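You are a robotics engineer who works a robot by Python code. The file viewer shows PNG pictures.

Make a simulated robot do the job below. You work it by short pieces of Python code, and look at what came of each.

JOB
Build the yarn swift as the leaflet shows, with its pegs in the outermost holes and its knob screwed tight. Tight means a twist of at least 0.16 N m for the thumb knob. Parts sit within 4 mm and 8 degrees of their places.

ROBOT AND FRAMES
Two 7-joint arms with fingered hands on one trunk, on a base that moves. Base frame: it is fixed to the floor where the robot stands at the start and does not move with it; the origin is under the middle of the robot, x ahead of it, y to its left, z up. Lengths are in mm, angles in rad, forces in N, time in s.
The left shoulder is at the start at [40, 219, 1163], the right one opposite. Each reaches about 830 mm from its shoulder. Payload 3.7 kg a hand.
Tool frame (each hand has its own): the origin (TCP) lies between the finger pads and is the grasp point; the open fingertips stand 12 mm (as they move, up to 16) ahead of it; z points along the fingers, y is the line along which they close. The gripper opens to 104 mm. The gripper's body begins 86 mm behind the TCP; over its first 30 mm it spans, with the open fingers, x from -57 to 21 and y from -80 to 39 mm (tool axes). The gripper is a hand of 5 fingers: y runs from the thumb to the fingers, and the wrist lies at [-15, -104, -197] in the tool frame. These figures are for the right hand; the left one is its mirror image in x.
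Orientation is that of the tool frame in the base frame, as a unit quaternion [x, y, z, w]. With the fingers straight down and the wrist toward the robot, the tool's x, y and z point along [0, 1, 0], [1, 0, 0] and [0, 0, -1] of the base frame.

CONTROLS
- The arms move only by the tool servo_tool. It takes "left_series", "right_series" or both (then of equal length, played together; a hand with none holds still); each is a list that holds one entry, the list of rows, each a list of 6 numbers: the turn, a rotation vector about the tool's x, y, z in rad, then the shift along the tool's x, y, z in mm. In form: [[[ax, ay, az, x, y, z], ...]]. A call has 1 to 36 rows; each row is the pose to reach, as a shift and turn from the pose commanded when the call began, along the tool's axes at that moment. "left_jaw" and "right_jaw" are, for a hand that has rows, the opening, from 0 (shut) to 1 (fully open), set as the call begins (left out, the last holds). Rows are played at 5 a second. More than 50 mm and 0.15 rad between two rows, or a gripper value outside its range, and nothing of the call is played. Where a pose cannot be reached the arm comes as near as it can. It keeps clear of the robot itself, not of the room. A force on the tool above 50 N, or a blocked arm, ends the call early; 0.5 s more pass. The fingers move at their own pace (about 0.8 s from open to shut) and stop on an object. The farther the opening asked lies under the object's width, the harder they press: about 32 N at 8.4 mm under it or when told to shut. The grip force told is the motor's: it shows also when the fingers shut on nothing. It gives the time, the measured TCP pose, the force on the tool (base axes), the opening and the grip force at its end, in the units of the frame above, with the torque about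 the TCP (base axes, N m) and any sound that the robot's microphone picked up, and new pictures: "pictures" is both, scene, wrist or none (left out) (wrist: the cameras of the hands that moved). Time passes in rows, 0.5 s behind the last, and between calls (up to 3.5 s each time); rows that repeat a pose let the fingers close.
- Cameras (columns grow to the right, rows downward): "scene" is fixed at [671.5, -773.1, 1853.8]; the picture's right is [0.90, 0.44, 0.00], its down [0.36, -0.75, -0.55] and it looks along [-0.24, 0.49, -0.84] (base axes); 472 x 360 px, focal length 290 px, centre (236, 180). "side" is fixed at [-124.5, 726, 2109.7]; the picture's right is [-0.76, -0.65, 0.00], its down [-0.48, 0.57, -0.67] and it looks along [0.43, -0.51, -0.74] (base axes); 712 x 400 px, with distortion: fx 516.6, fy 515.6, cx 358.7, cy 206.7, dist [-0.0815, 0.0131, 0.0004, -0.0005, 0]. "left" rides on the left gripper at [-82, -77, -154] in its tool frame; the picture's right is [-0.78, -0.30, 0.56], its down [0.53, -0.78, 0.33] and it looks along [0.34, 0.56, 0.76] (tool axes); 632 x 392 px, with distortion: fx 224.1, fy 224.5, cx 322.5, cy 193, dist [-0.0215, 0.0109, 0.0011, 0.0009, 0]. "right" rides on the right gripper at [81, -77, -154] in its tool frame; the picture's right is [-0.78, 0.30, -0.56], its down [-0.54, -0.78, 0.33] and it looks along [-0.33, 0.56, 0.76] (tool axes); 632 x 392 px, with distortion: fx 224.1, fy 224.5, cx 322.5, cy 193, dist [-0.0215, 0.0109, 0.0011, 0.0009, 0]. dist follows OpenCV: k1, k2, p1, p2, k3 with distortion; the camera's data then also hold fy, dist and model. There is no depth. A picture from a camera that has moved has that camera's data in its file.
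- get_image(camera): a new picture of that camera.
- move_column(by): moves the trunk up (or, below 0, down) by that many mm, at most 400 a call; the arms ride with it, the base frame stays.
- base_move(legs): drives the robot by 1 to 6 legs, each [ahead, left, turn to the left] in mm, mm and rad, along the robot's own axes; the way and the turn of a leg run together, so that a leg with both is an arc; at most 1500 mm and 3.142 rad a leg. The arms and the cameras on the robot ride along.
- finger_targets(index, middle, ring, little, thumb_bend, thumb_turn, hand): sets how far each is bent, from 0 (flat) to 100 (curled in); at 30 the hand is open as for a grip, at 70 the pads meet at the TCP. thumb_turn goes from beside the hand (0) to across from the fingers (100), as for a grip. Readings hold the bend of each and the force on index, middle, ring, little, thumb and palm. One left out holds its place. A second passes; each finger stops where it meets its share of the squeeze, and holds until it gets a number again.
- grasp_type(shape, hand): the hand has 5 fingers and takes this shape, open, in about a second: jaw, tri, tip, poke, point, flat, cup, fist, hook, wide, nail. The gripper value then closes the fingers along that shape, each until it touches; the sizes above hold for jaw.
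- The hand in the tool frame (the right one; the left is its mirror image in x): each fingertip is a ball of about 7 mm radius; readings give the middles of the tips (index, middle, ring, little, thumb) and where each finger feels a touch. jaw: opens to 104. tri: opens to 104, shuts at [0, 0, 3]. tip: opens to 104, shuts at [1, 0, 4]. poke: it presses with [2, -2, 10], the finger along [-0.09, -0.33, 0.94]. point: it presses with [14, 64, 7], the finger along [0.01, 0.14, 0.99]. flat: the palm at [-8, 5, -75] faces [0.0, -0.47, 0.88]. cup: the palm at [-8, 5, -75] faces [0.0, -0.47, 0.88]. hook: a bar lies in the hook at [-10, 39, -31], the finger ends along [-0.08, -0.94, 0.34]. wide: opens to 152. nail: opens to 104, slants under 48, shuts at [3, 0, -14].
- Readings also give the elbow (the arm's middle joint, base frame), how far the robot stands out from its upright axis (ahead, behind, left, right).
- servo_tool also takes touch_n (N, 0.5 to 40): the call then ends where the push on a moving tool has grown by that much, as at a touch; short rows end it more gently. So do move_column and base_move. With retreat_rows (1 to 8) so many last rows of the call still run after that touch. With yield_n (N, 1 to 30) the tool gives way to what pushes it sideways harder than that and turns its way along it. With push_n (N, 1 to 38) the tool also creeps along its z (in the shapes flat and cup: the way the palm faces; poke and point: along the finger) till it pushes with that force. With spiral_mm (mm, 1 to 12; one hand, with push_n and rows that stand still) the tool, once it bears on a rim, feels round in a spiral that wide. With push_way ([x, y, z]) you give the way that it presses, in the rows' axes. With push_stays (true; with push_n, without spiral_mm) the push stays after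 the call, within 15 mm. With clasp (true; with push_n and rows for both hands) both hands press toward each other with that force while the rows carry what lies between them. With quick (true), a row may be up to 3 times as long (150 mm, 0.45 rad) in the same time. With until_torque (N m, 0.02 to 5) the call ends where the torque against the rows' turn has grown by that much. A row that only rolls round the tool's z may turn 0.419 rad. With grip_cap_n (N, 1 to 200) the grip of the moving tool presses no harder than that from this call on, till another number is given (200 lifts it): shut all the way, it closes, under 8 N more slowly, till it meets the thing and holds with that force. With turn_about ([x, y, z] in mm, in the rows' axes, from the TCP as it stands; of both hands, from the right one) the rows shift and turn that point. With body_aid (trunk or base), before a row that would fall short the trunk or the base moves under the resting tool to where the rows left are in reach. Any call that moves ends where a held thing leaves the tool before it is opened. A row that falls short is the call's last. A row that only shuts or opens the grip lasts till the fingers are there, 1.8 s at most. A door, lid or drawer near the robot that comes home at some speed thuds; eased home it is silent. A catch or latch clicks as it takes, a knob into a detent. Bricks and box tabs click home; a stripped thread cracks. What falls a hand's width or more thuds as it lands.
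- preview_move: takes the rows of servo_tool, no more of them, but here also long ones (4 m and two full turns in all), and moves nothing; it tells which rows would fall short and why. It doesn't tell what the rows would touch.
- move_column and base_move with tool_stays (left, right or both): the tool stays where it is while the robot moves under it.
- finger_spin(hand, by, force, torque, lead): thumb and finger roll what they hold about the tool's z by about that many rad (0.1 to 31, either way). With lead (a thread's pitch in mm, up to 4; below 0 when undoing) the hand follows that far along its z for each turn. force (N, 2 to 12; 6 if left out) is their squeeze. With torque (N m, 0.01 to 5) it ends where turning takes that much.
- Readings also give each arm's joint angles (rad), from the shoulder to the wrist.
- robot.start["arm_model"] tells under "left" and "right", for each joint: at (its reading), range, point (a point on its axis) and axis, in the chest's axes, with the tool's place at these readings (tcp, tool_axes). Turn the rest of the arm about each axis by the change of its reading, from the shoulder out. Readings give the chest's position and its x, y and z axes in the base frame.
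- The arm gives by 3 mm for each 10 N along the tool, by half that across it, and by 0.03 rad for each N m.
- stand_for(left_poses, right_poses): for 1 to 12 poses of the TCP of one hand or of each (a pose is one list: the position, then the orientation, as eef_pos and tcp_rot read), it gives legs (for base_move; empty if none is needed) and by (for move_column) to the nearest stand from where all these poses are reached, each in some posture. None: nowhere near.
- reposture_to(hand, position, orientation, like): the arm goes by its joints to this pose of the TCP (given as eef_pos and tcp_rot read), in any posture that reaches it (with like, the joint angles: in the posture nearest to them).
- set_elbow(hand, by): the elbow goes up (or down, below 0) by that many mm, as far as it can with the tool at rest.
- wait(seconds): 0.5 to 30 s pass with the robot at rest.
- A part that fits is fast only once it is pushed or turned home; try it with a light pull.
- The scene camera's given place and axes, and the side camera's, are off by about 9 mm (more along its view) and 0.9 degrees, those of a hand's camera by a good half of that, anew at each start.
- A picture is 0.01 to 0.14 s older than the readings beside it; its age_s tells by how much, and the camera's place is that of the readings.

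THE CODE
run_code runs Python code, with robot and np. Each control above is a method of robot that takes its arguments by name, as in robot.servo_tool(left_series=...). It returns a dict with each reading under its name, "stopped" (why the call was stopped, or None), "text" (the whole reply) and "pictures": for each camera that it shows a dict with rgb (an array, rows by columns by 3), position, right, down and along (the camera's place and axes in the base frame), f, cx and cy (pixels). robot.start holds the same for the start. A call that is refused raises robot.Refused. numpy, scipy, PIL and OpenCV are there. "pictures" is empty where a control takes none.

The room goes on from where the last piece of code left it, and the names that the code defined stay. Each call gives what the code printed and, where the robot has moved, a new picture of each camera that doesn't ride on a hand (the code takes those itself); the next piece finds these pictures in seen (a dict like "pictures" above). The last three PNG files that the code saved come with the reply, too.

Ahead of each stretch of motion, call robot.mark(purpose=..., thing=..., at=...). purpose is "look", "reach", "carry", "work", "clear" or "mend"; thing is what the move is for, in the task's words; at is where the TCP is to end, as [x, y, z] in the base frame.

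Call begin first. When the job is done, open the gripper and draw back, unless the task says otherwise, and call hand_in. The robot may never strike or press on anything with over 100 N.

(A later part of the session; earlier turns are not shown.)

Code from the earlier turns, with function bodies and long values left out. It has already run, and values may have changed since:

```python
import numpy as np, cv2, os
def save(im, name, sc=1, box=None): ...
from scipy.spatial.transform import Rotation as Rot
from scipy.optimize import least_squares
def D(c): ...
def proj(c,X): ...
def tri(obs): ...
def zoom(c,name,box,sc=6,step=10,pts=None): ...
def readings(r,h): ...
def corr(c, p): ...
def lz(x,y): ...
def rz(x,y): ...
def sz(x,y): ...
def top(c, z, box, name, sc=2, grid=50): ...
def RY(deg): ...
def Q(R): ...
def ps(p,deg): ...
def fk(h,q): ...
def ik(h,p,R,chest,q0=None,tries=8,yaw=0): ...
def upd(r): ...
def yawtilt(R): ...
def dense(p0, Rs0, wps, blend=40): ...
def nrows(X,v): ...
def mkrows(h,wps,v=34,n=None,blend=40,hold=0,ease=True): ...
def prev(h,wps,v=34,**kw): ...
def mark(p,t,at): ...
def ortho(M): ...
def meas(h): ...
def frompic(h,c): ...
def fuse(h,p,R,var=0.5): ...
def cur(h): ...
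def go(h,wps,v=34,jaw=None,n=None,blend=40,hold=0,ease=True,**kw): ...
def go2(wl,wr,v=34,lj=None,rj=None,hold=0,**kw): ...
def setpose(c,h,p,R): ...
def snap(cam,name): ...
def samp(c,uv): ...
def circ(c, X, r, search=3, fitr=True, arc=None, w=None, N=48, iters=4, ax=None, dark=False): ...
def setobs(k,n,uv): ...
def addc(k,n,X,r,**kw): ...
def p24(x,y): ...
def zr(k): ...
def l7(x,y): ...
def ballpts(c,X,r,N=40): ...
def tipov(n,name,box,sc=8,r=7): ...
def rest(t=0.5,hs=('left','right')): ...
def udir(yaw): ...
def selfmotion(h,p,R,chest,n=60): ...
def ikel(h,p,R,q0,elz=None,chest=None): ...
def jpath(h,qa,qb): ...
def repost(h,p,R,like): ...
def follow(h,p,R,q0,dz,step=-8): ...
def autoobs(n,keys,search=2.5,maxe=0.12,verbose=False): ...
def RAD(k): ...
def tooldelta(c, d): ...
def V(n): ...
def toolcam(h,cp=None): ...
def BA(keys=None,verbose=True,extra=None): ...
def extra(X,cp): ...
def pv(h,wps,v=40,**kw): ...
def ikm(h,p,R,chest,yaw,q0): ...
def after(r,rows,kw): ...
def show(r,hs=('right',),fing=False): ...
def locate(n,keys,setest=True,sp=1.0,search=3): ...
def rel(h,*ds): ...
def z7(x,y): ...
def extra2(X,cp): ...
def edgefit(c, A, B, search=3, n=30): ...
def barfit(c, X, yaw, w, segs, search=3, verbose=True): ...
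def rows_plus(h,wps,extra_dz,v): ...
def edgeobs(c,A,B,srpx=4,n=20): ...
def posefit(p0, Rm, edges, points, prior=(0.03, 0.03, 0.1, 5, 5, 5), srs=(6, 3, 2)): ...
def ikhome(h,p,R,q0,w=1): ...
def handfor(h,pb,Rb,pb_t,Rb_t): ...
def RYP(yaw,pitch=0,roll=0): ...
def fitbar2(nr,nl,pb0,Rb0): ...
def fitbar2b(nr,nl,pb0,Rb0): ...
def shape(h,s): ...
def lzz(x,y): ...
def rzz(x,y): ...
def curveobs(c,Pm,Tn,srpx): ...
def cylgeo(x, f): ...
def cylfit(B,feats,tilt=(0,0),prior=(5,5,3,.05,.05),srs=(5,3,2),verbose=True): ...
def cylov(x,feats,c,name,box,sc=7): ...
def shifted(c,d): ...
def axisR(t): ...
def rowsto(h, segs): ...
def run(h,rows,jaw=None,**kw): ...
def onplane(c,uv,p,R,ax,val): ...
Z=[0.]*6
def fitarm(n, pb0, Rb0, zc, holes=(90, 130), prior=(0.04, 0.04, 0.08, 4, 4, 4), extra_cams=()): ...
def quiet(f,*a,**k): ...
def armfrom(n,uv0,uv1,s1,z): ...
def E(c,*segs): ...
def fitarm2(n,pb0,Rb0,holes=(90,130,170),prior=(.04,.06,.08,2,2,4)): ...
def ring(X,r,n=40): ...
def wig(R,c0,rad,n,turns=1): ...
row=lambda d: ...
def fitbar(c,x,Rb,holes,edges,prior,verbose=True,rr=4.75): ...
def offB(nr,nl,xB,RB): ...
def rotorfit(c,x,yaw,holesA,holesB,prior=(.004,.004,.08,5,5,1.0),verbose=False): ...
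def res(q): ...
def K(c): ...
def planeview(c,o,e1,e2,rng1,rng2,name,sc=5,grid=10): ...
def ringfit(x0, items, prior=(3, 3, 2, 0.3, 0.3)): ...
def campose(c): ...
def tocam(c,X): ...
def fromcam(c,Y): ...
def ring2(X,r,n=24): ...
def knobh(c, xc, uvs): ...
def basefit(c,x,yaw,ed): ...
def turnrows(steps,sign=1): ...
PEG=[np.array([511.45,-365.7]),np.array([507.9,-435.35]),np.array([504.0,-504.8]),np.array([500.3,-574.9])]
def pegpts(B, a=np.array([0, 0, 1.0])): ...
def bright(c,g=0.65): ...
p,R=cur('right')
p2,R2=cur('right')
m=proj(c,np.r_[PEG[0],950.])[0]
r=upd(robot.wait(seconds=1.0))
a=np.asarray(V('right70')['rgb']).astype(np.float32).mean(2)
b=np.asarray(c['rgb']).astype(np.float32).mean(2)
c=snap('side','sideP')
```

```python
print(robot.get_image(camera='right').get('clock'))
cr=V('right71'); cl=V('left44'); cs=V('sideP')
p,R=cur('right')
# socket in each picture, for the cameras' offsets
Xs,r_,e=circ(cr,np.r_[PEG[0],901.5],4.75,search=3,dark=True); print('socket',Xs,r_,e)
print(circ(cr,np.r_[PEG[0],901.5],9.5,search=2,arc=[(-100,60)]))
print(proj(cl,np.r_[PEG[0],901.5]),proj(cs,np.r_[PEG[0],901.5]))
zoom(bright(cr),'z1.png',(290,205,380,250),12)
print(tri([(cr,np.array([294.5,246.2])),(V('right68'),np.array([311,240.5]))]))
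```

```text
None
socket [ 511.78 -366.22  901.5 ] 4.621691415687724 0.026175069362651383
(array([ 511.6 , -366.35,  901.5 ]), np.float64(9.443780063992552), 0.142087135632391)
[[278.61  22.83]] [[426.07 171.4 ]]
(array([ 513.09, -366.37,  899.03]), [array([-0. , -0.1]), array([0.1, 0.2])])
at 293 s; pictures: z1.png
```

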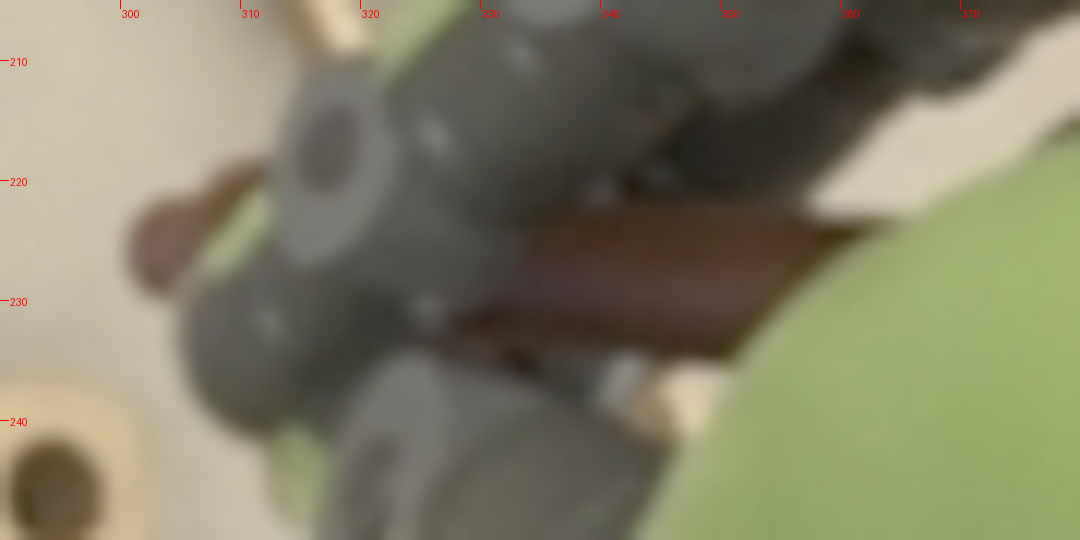

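```python
SK=np.array([511.7,-366.2,901.5])
offL=np.array([277.5,22.5])-proj(cl,SK)[0]; offS=np.array([425.8,168.7])-proj(cs,SK)[0]
def linedist(c,A,Bq,uv):
    a,b=proj(c,np.array([A,Bq])); d=(b-a)/np.linalg.norm(b-a); w=np.array(uv)-a; return d[0]*w[1]-d[1]*w[0]
def fpeg(q):
    B=q[:3]; a=np.r_[q[3:],1.]; a/=np.linalg.norm(a); e=B-13*a; o=[]
    o+=list((proj(cr,e)[0]-[304.3,225.8])/.5)
    for uv,h in (((345,228),45),((358,229),55)): o.append(linedist(cr,B+(h-10)*a,B+(h+10)*a,uv)/.4)
    o+=list((proj(cl,e)[0]+offL-[265.5,17.3])/.5); o+=list((proj(cl,B+1.5*a)[0]+offL-[259.5,8.8])/.6)
    o.append(linedist(cl,B,B+20*a,np.array([255,.5])-offL)/.5)
    o+=list((proj(cs,e)[0]+offS-[422,165.3])/.7)
    for uv in ((429.5,145),(427,152.5)): o.append(linedist(cs,B,B+60*a,np.array(uv)-offS)/.7)
    G=R.T@(B+22*a-p); o.append((G[0]+.6)/1.0)
    return np.array(o)
s=least_squares(fpeg,np.r_[p+R@[0,11,19],-.25,-.15]); q=s.x; print(q,np.round(s.fun,1))
aP=np.r_[q[3:],1.]; aP/=np.linalg.norm(aP); BP=q[:3]
print('collar in tool',R.T@(BP-p),'stub end',R.T@(BP-13*aP-p),'top',R.T@(BP+71*aP-p),'axis',R.T@aP,np.degrees(np.arccos(aP[2])))
zoom(bright(cr),'z1.png',(280,190,400,280),8,pts=proj(cr,pegpts(BP,aP)))
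```

```text
[ 518.31 -355.58  937.38   -0.05   -0.26] [ 0.6 -0.5 -0.3  0.1  0.7 -0.1  1.1 -0.3  0.2  0.3 -0.6  0.6  0.7  0.5]
collar in tool [ 4.04 12.81 17.08] stub end [ 6.51 15.16 29.62] top [ -9.44  -0.06 -51.44] axis [-0.19 -0.18 -0.96] 15.104882841619128
at 293 s; pictures: z1.png
```

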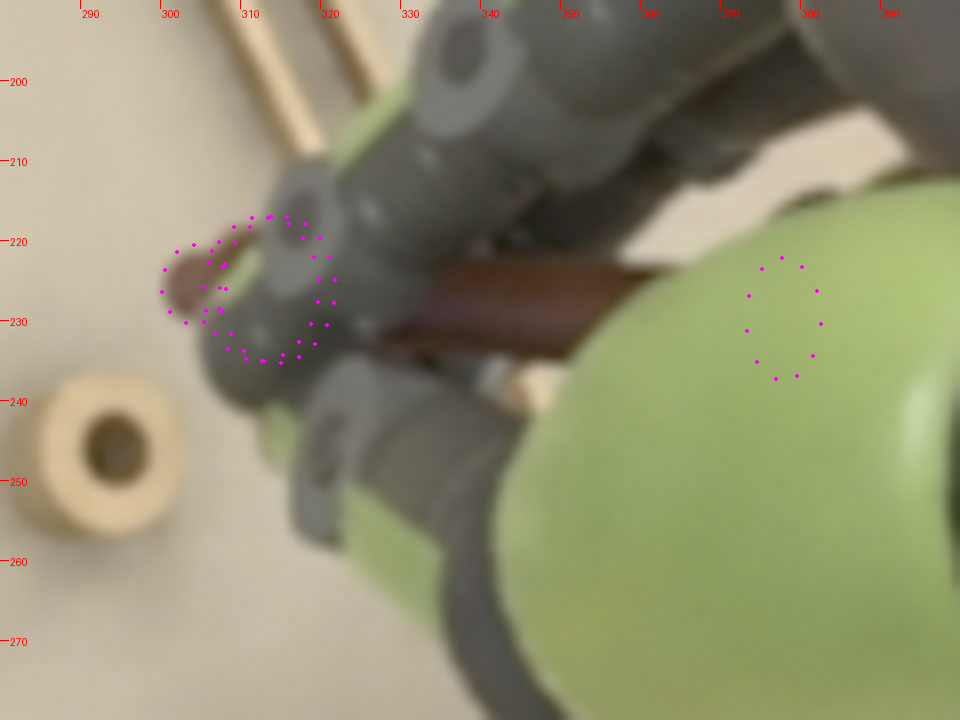

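```python
def rot_to_up(a):
    v=np.cross(a,[0,0,1.]); n=np.linalg.norm(v); return Rot.from_rotvec(v/n*np.arcsin(n)).as_matrix() if n>1e-9 else np.eye(3)
Rd=rot_to_up(aP); e=BP-13*aP
et=SK+[0,0,5.5]
p1=et+Rd@(p-e); R1=Rd@R
mark('mend','peg',list(p1-[0,0,18]))
pegT=(R.T@(BP-p),R.T@aP)
r=run('right',rowsto('right',[(p1,R1,3)])); show(r,fing=True)
cr=snap('right','right72'); cl=snap('left','left45'); cs=snap('side','sideQ'); cr=V('right72'); cl=V('left45'); cs=V('sideQ')
p,R=cur('right'); Bq=p+R@pegT[0]; aq=R@pegT[1]
zoom(bright(cr),'z1.png',(280,200,380,260),10,pts=proj(cr,np.vstack([pegpts(Bq,aq),ring(SK,4.7,12)])))
zoom(bright(cl),'z2.png',(240,0,300,40),15,pts=proj(cl,pegpts(Bq,aq))+offL)
zoom(cs,'z3.png',(400,130,460,190),14,pts=proj(cs,np.array([Bq-13*aq,Bq,Bq+35*aq,Bq+71*aq]))+offS)
```

```text
dev right [-0.37 -0.23  2.04] [-0.12  0.01 -0.1 ]
t 293.9 stopped None
right [ 504.02 -371.8   939.86] ypr [ 32.04  10.45 -11.15] F [0.0, -0.5, 0.2] M [0.04, -0.03, 0.01] w 0.2 grip 8.0 elb [175.8, -528.3, 1156.9] q [1.395, 1.414, -1.408, 1.997, 1.354, -1.11, -0.012]
  tips [[8.0, 0.1, 3.6], [-9.9, -0.6, 2.0], [-24.9, -3.8, -65.6], [-37.0, -5.2, -71.1], [0.0, -2.3, -0.2]] ff [0.1, 0.0, 0.0, 0.1, 0.0, 0.1] touch None
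  >> right joints allow a turn about the tool's z of [2.793, -3.142]
 picdev right [-0.97 -0.08  1.62]
 picdev left [-0.01 -1.86 -2.04]
at 294 s; pictures: scene, side, z1.png, z2.png, z3.png
```

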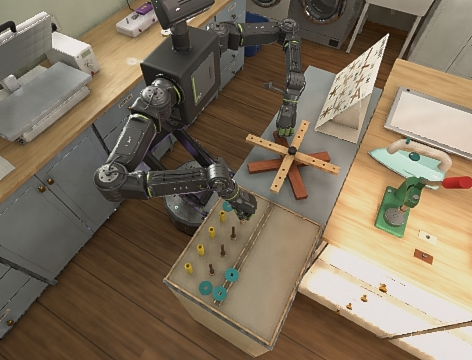

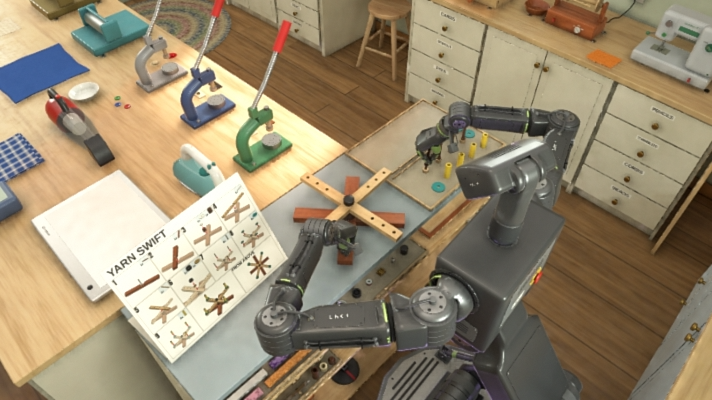

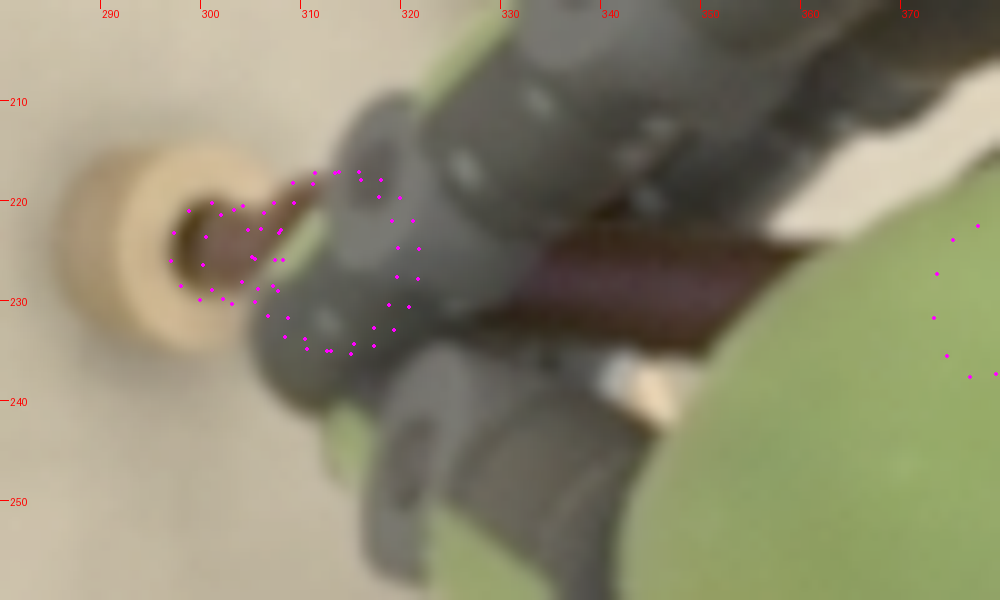

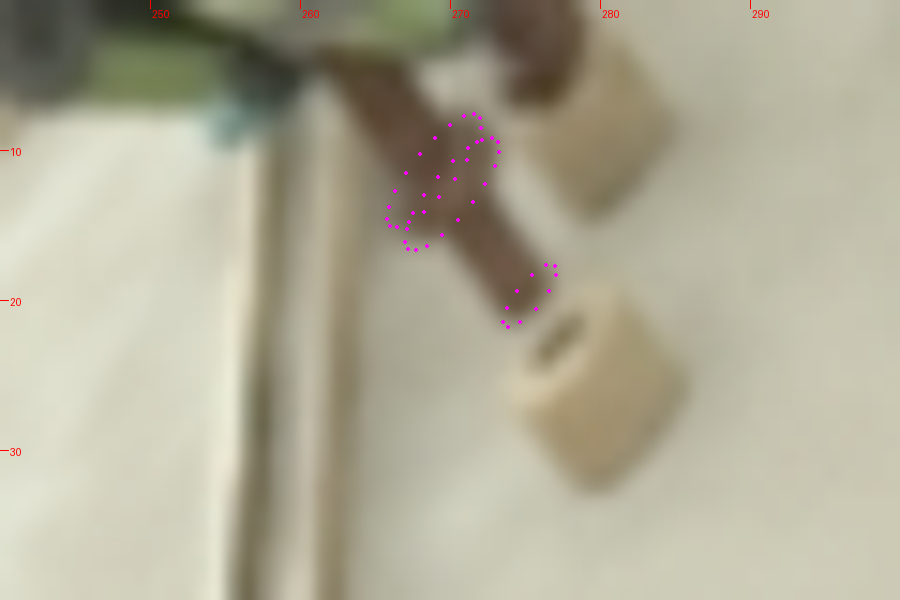

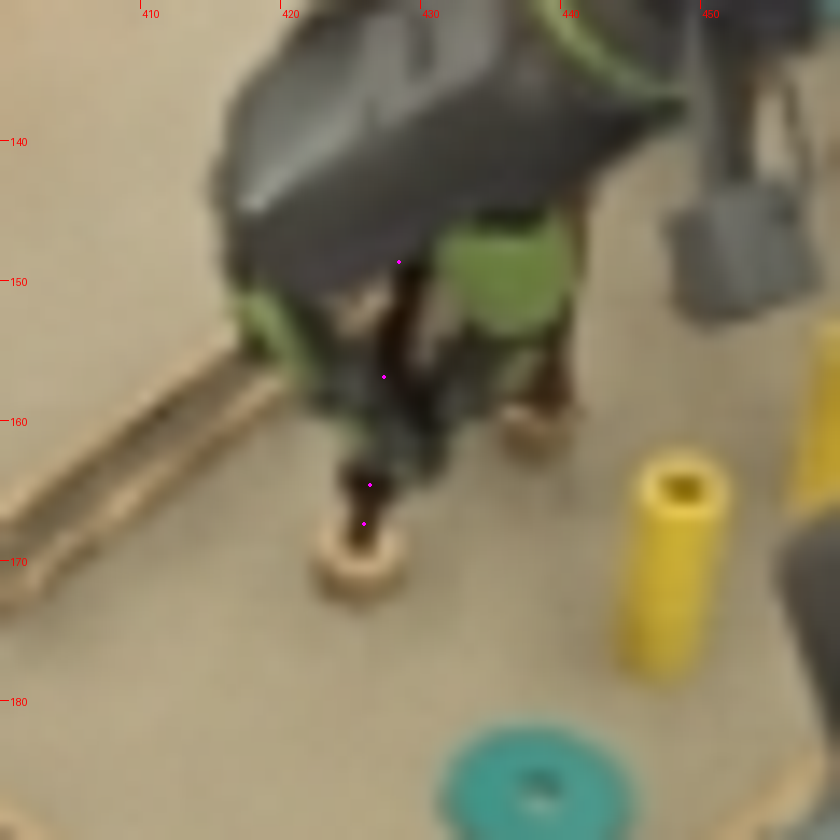

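```python
p,R=cur('right'); d=-np.array(cr['down'])*0.5; d[2]=0
r=run('right',rowsto('right',[(p+d+[0,0,-3],R,1),(p+d+[0,0,-18.5],R,5)]),touch_n=2.5); show(r,fing=True)
cr=snap('right','right73'); cl=snap('left','left46'); cr=V('right73'); cl=V('left46')
zoom(bright(cr),'z1.png',(280,200,380,260),10,pts=proj(cr,pegpts(SK)))
zoom(bright(cl),'z2.png',(240,0,300,40),15,pts=proj(cl,pegpts(SK))+offL)
```

```text
dev right [ 0.72 -0.75 -0.06] [ 0.1  -0.11 -0.03]
t 295.4 stopped None
right [ 504.18 -371.45  921.55] ypr [ 32.    10.43 -11.14] F [0.1, -0.9, 0.5] M [-0.04, 0.01, 0.03] w 0.2 grip 8.1 elb [179.8, -527.0, 1150.3] q [1.354, 1.408, -1.428, 1.99, 1.319, -1.059, -0.002]
  tips [[8.0, 0.1, 3.6], [-9.9, -0.6, 2.0], [-24.9, -3.8, -65.6], [-37.0, -5.2, -71.1], [0.0, -2.3, -0.2]] ff [0.2, 0.1, 0.0, 0.0, 0.1, 0.0] touch None
  >> right joints allow a turn about the tool's z of [2.618, -3.142]
 picdev right [ 0.92 -0.46  0.22]
 picdev left [-0.01 -1.32 -1.37]
at 295 s; pictures: scene, side, z1.png, z2.png
```

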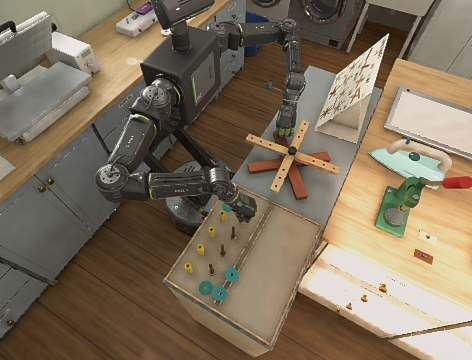

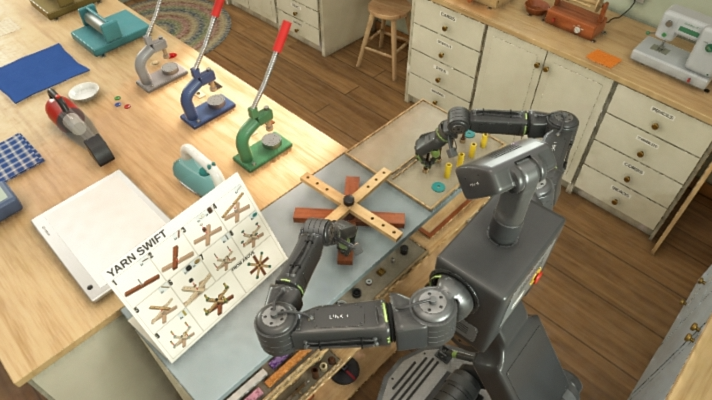

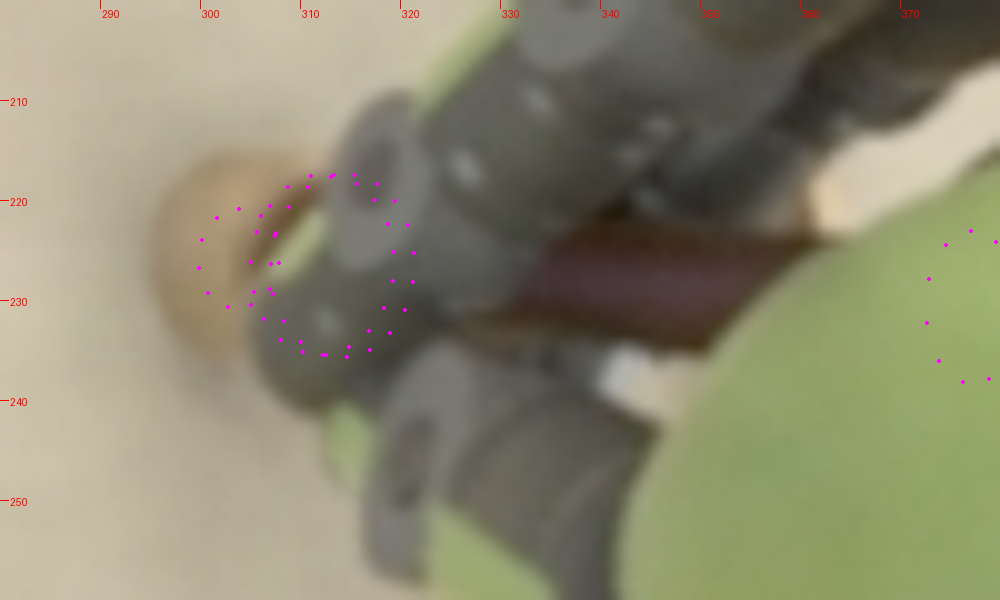

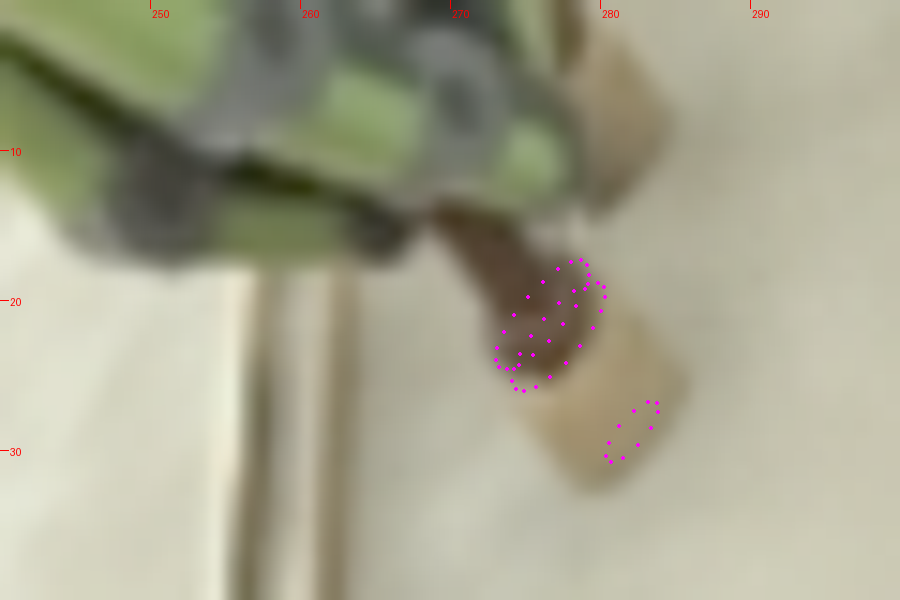

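```python
r=run('right',[Z]*2,jaw=0.24); show(r,fing=True)
Rp=RY(33); g=np.r_[PEG[0]+[0.1,-0.3],930.]-Rp@[0,1.8,0]
mark('mend','peg',list(g))
r=go('right',[(g,Rp)],v=24); show(r)
c=snap('right','right74'); c=V('right74')
zoom(bright(c),'z1.png',(280,190,400,280),8,pts=proj(c,pegpts(SK)))
```

```text
dev right [ 0.51 -0.7  -0.18] [0.05 0.05 0.  ]
t 296.7 stopped None
right [ 504.35 -371.58  921.56] ypr [ 31.96  10.46 -11.13] F [0.7, -0.1, -0.3] M [0.01, 0.01, 0.0] w 27.6 grip 0.0 elb [179.8, -527.0, 1150.3] q [1.354, 1.408, -1.428, 1.99, 1.319, -1.059, -0.002]
  tips [[7.9, 19.8, 4.1], [-9.4, 20.4, 4.1], [-25.6, -7.4, -56.4], [-36.7, -9.2, -61.8], [-0.1, -19.5, 2.9]] ff [0.0, 0.0, 0.1, 0.0, 0.0, 0.0] touch None
  >> right_mean force [-0.91, 0.09, 0.43]
  >> right joints allow a turn about the tool's z of [2.618, -3.142]
 dev right [ 0.06  1.68 -1.7 ] [0.06 0.36 0.03]
t 298.5 stopped None
right [ 510.05 -366.77  929.79] ypr [33.01  0.06  0.05] F [-0.7, -0.1, 0.3] M [0.01, 0.02, -0.01] w 27.0 grip 0.2 elb [156.2, -534.2, 1153.3] q [1.306, 1.482, -1.405, 1.897, 1.648, -0.855, -0.213]
  >> right joints allow a turn about the tool's z of [2.793, -2.967]
 picdev right [ 0.03 -0.08  0.43]
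at 298 s; pictures: scene, side, z1.png
```

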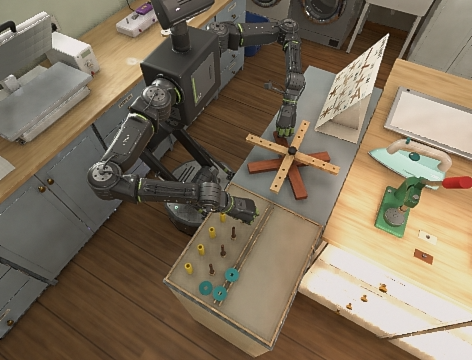

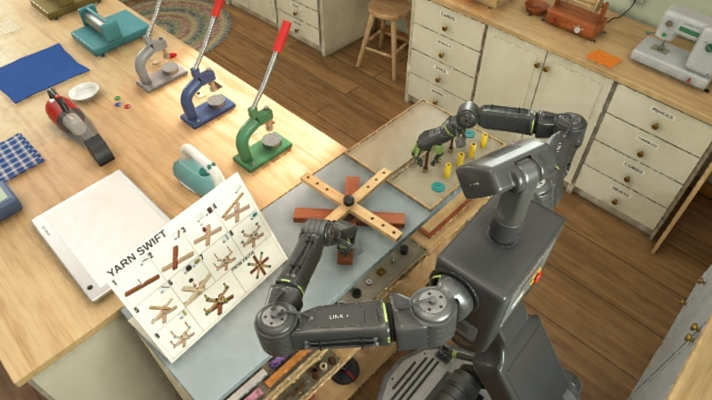

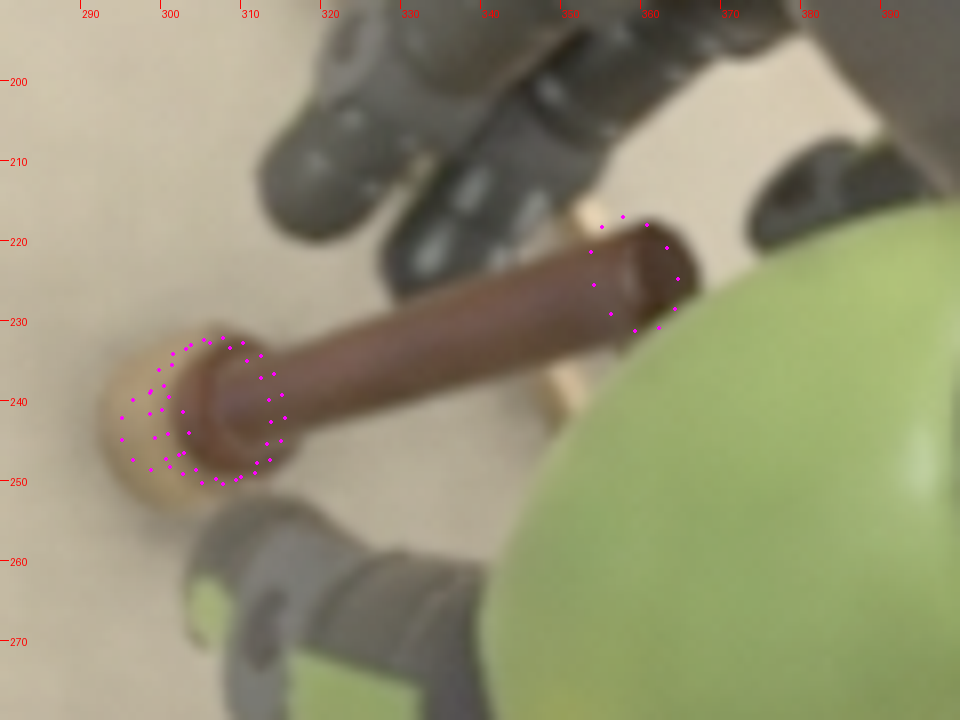

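```python
r=run('right',[Z]*5,jaw=0.022,grip_cap_n=3); show(r,fing=True)
c=snap('right','right75'); c=V('right75')
zoom(bright(c),'z1.png',(280,190,400,280),8,pts=proj(c,pegpts(np.r_[SK[:2],903])))
```

```text
dev right [ 0.25  0.98 -1.14] [0.   0.11 0.01]
t 300.4 stopped None
right [ 510.08 -366.67  929.7 ] ypr [33.01  0.13  0.09] F [0.7, -0.5, -0.4] M [0.0, -0.04, -0.03] w 5.4 grip 3.1 elb [156.2, -534.2, 1153.3] q [1.307, 1.482, -1.403, 1.897, 1.648, -0.857, -0.215]
  tips [[7.9, 10.1, 2.8], [-8.9, 6.1, 3.5], [-24.6, -6.3, -60.1], [-35.9, -7.7, -66.0], [-0.2, -9.0, 1.6]] ff [1.3, 1.8, 0.1, 0.0, 2.0, 0.1] touch [[5.4, 5.2, 2.9], [-4.1, 3.0, 4.4], None, None, [1.7, -2.8, 2.2]]
  >> right_mean force [-0.08, -0.11, -0.1]
  >> right joints allow a turn about the tool's z of [2.793, -2.967]
 picdev right [ 0.18 -0.71  0.99]
at 300 s; pictures: scene, side, z1.png
```

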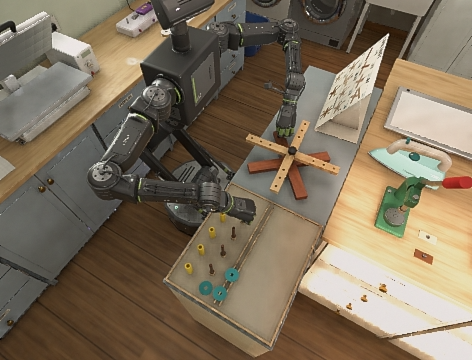

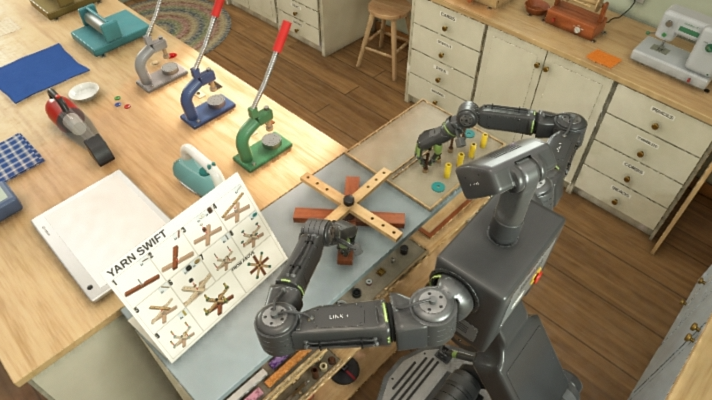

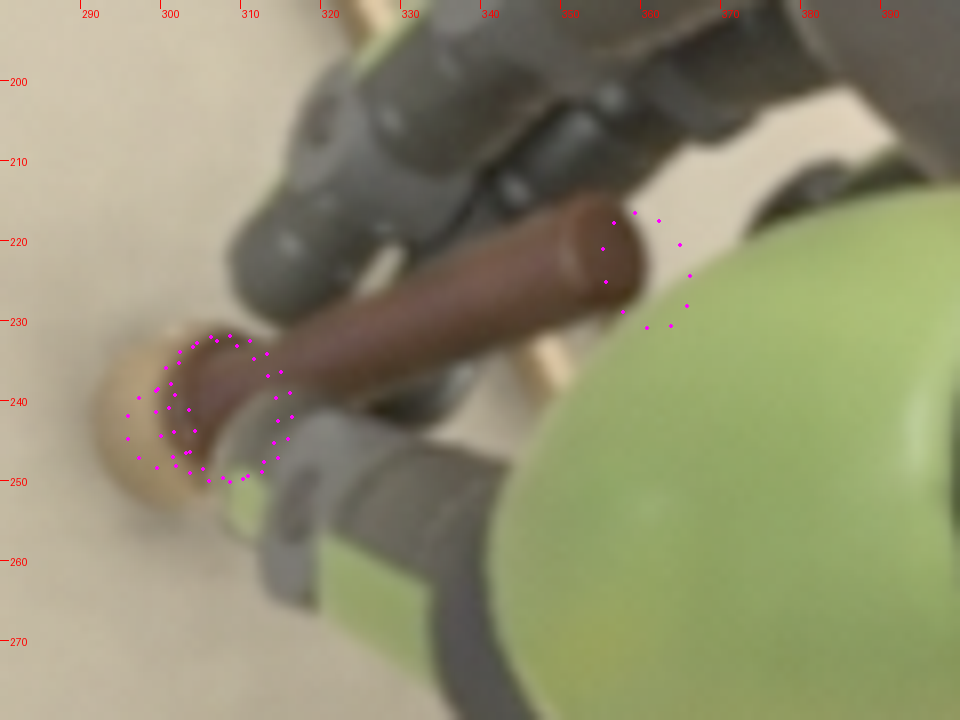

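```python
r=upd(robot.wait(seconds=1.0)); show(r,fing=True)
c=snap('right','right76'); c=V('right76')
zoom(bright(c),'z1.png',(280,190,400,280),8,pts=proj(c,pegpts(np.r_[SK[:2],903])))
```

```text
t 301.4 stopped None
right [ 510.1  -366.74  929.81] ypr [33.02  0.18  0.1 ] F [0.6, 0.1, -0.3] M [0.01, -0.04, -0.01] w 5.4 grip 2.9 elb [156.2, -534.2, 1153.3] q [1.307, 1.482, -1.403, 1.897, 1.648, -0.857, -0.215]
  tips [[7.9, 10.1, 2.8], [-8.9, 6.1, 3.5], [-24.6, -6.3, -60.1], [-35.9, -7.7, -66.0], [-0.2, -9.0, 1.6]] ff [1.3, 1.7, 0.1, 0.0, 1.9, 0.0] touch [[5.5, 4.8, 2.7], [-3.5, 3.7, 4.5], None, None, [1.6, -2.2, 1.9]]
  >> right_mean force [0.38, -0.06, 0.16]
at 301 s; pictures: scene, side, z1.png
```

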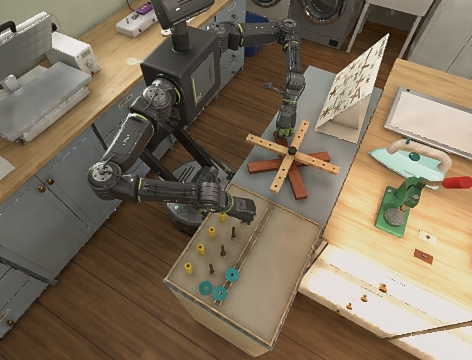

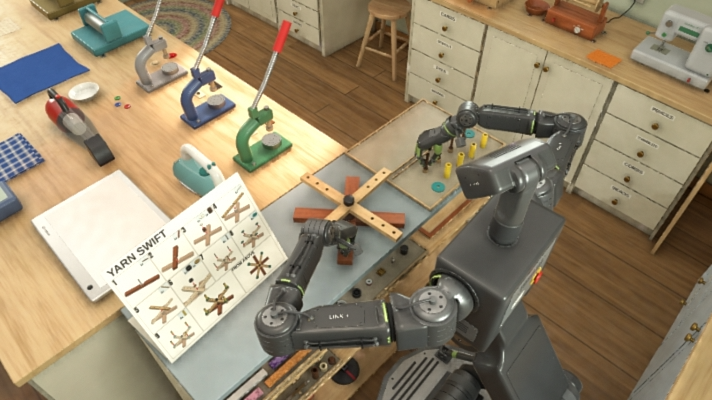

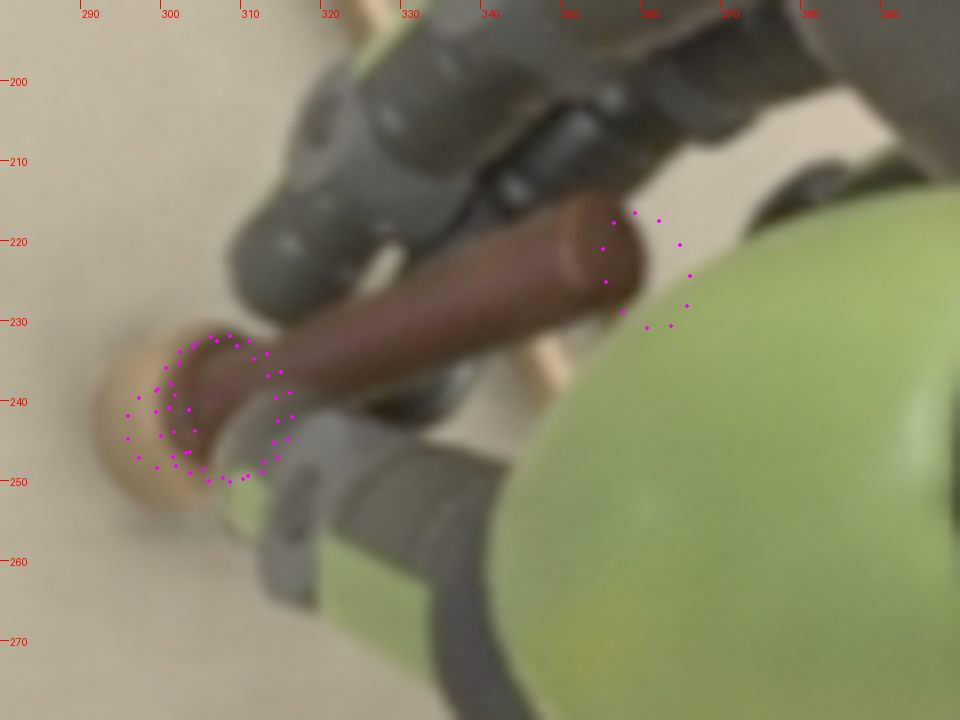

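```python
mark('carry','peg',[573,-215,985])
p,R=cur('right')
r=run('right',rowsto('right',[(p+[0,0,3],R,1),(p+[0,0,9],R,1),(p+[0,0,17],R,1),(p+[0,0,23],R,1)])); show(r,fing=True)
cr=snap('right','right77'); cl=snap('left','left47'); cs=snap('side','sideR'); cr=V('right77'); cl=V('left47'); cs=V('sideR')
p2,R2=cur('right'); Bq=np.r_[SK[:2],903]+p2-p
zoom(bright(cr),'z1.png',(280,200,380,260),10,pts=proj(cr,pegpts(Bq)))
zoom(bright(cl),'z2.png',(240,0,300,40),15,pts=proj(cl,pegpts(Bq))+offL)
```

```text
dev right [-0.1  -0.56 -0.61] [0.02 0.05 0.  ]
t 302.6 stopped None
right [ 510.09 -366.81  952.73] ypr [33.02  0.18  0.11] F [-0.1, 0.0, -0.8] M [0.0, 0.0, 0.01] w 5.4 grip 2.5 elb [155.6, -533.5, 1155.6] q [1.339, 1.489, -1.365, 1.902, 1.67, -0.923, -0.208]
  tips [[7.9, 10.1, 2.8], [-8.9, 6.1, 3.5], [-24.6, -6.3, -60.1], [-35.9, -7.7, -66.0], [-0.2, -9.0, 1.6]] ff [1.5, 1.5, 0.0, 0.0, 1.9, 0.0] touch [[5.4, 4.9, 2.9], [-4.6, 2.4, 4.2], None, None, [1.2, -3.2, 3.0]]
  >> right joints allow a turn about the tool's z of [2.967, -2.793]
 picdev right [-0.73 -1.84 -0.48]
 picdev left [ 0.47 -2.49 -1.19]
at 303 s; pictures: scene, side, z1.png, z2.png
```

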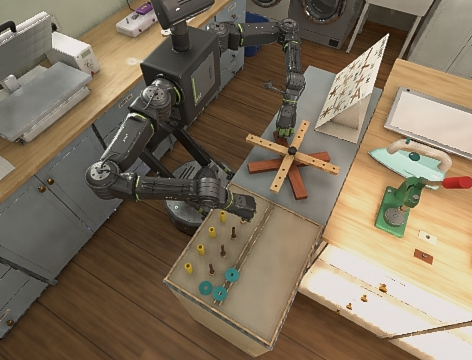

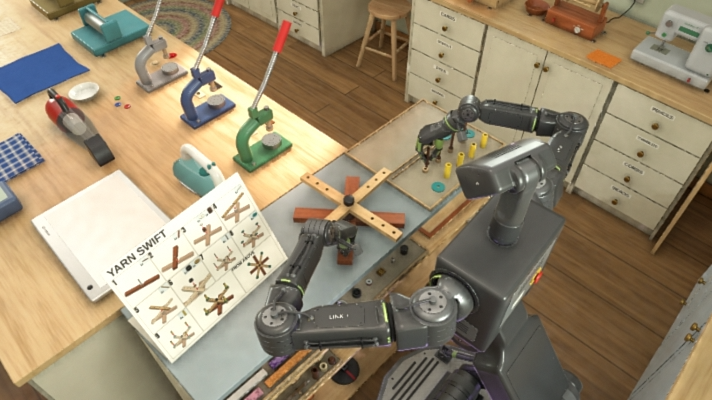

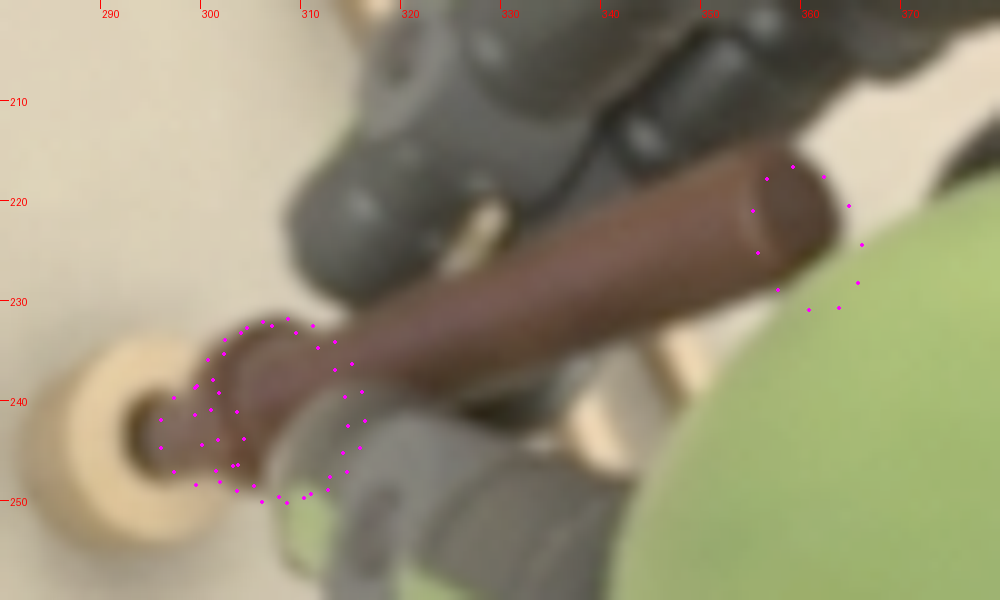

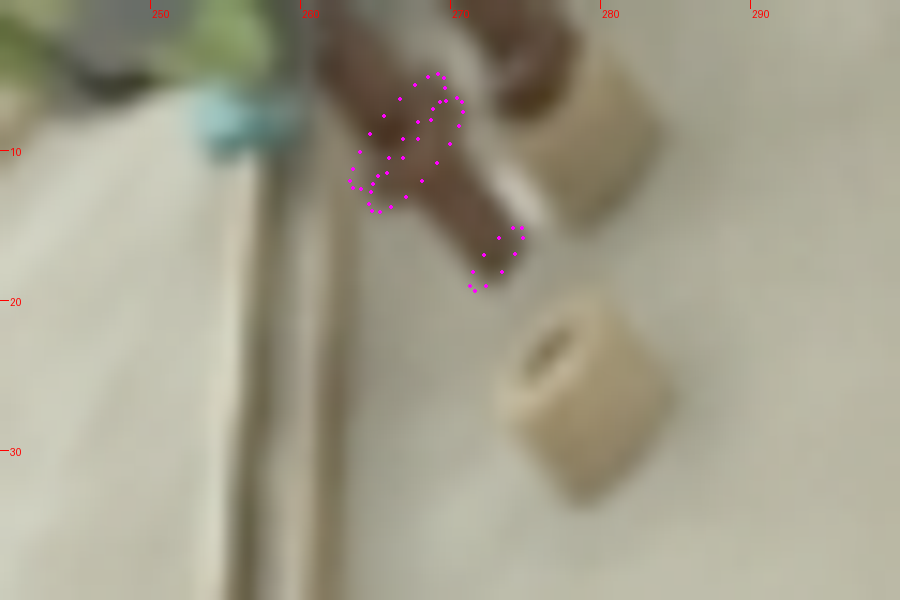

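```python
RC0=np.array([571.0,-45.0,957.7]); ryaw=0.46
def hole(k,yaw=None,c0=None):
    Rr=RY(ryaw if yaw is None else yaw); L={'A+':(170,0,0),'A-':(-170,0,0),'B+':(0,170,0),'B-':(0,-170,0)}[k]
    return (RC0 if c0 is None else c0)+Rr@np.array(L,float)
p,R=cur('right'); stubT=R.T@(Bq-[0,0,13.3]-p); print(stubT,hole('B+'))
h1=hole('B+')+[0,0,6]-Rp@stubT
wps=[(p+[0,0,25],Rp,15),((600,-260,1022),Rp,60),(h1+[-8,-12,18],Rp,12),(h1,Rp)]
print(h1,rows_plus('right',wps,20,34))
mark('carry','peg',list(h1-[0,0,19]))
```

```text
[-0.51  1.79 40.1 ] [740.99 -43.64 957.7 ]
[ 739.22  -44.18 1003.8 ] ('every row is in reach', 16)
at 303 s; pictures: scene, side
```

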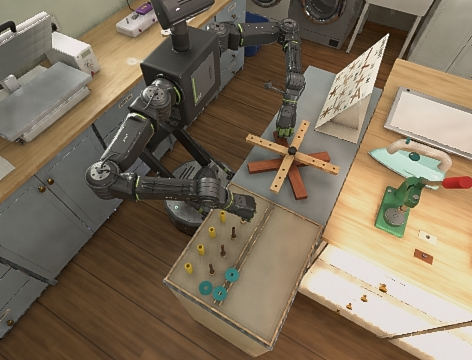

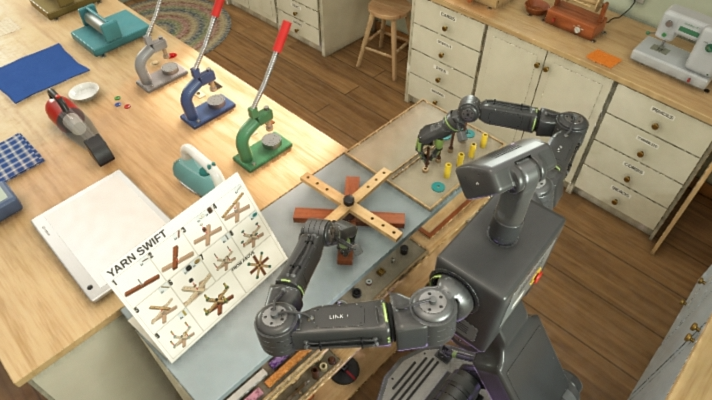

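```python
r=go('right',wps,v=34); show(r,fing=True)
cr=snap('right','right78'); cl=snap('left','left48'); cr=V('right78'); cl=V('left48')
p,R=cur('right'); Bq=p+R@stubT+[0,0,13.3]
zoom(bright(cr),'z1.png',(270,200,380,270),10,pts=proj(cr,np.vstack([pegpts(Bq),ring(hole('B+'),4.75,12)])))
save(cr,'r.png',2); save(cl,'l.png',2)
```

```text
dev right [ 0.78  1.08 -0.6 ] [ 0.1  -0.05 -0.07]
t 306.9 stopped None
right [ 739.59  -43.66 1003.51] ypr [32.96 -0.06  0.03] F [-0.1, 0.7, 0.3] M [0.0, 0.01, 0.02] w 1.1 grip 1.0 elb [421.6, -279.9, 1159.9] q [1.546, 0.253, -1.354, 0.951, 1.354, -1.084, 0.119]
  tips [[8.7, 10.7, 4.3], [-8.5, 4.2, 4.3], [-25.4, -7.5, -57.1], [-35.7, -9.0, -63.4], [-0.3, -10.1, 2.8]] ff [1.5, 0.5, 0.0, 0.1, 1.3, 0.1] touch [[4.8, 5.1, 3.8], [-2.3, 2.3, 3.6], None, None, [1.8, -2.9, 3.7]]
  >> right joints allow a turn about the tool's z of [1.396, -0.524]
 picdev right [ 0.76 -0.8   0.94]
 picdev left [ 1.4   0.1  -1.31]
at 307 s; pictures: scene, side, z1.png, r.png, l.png
```

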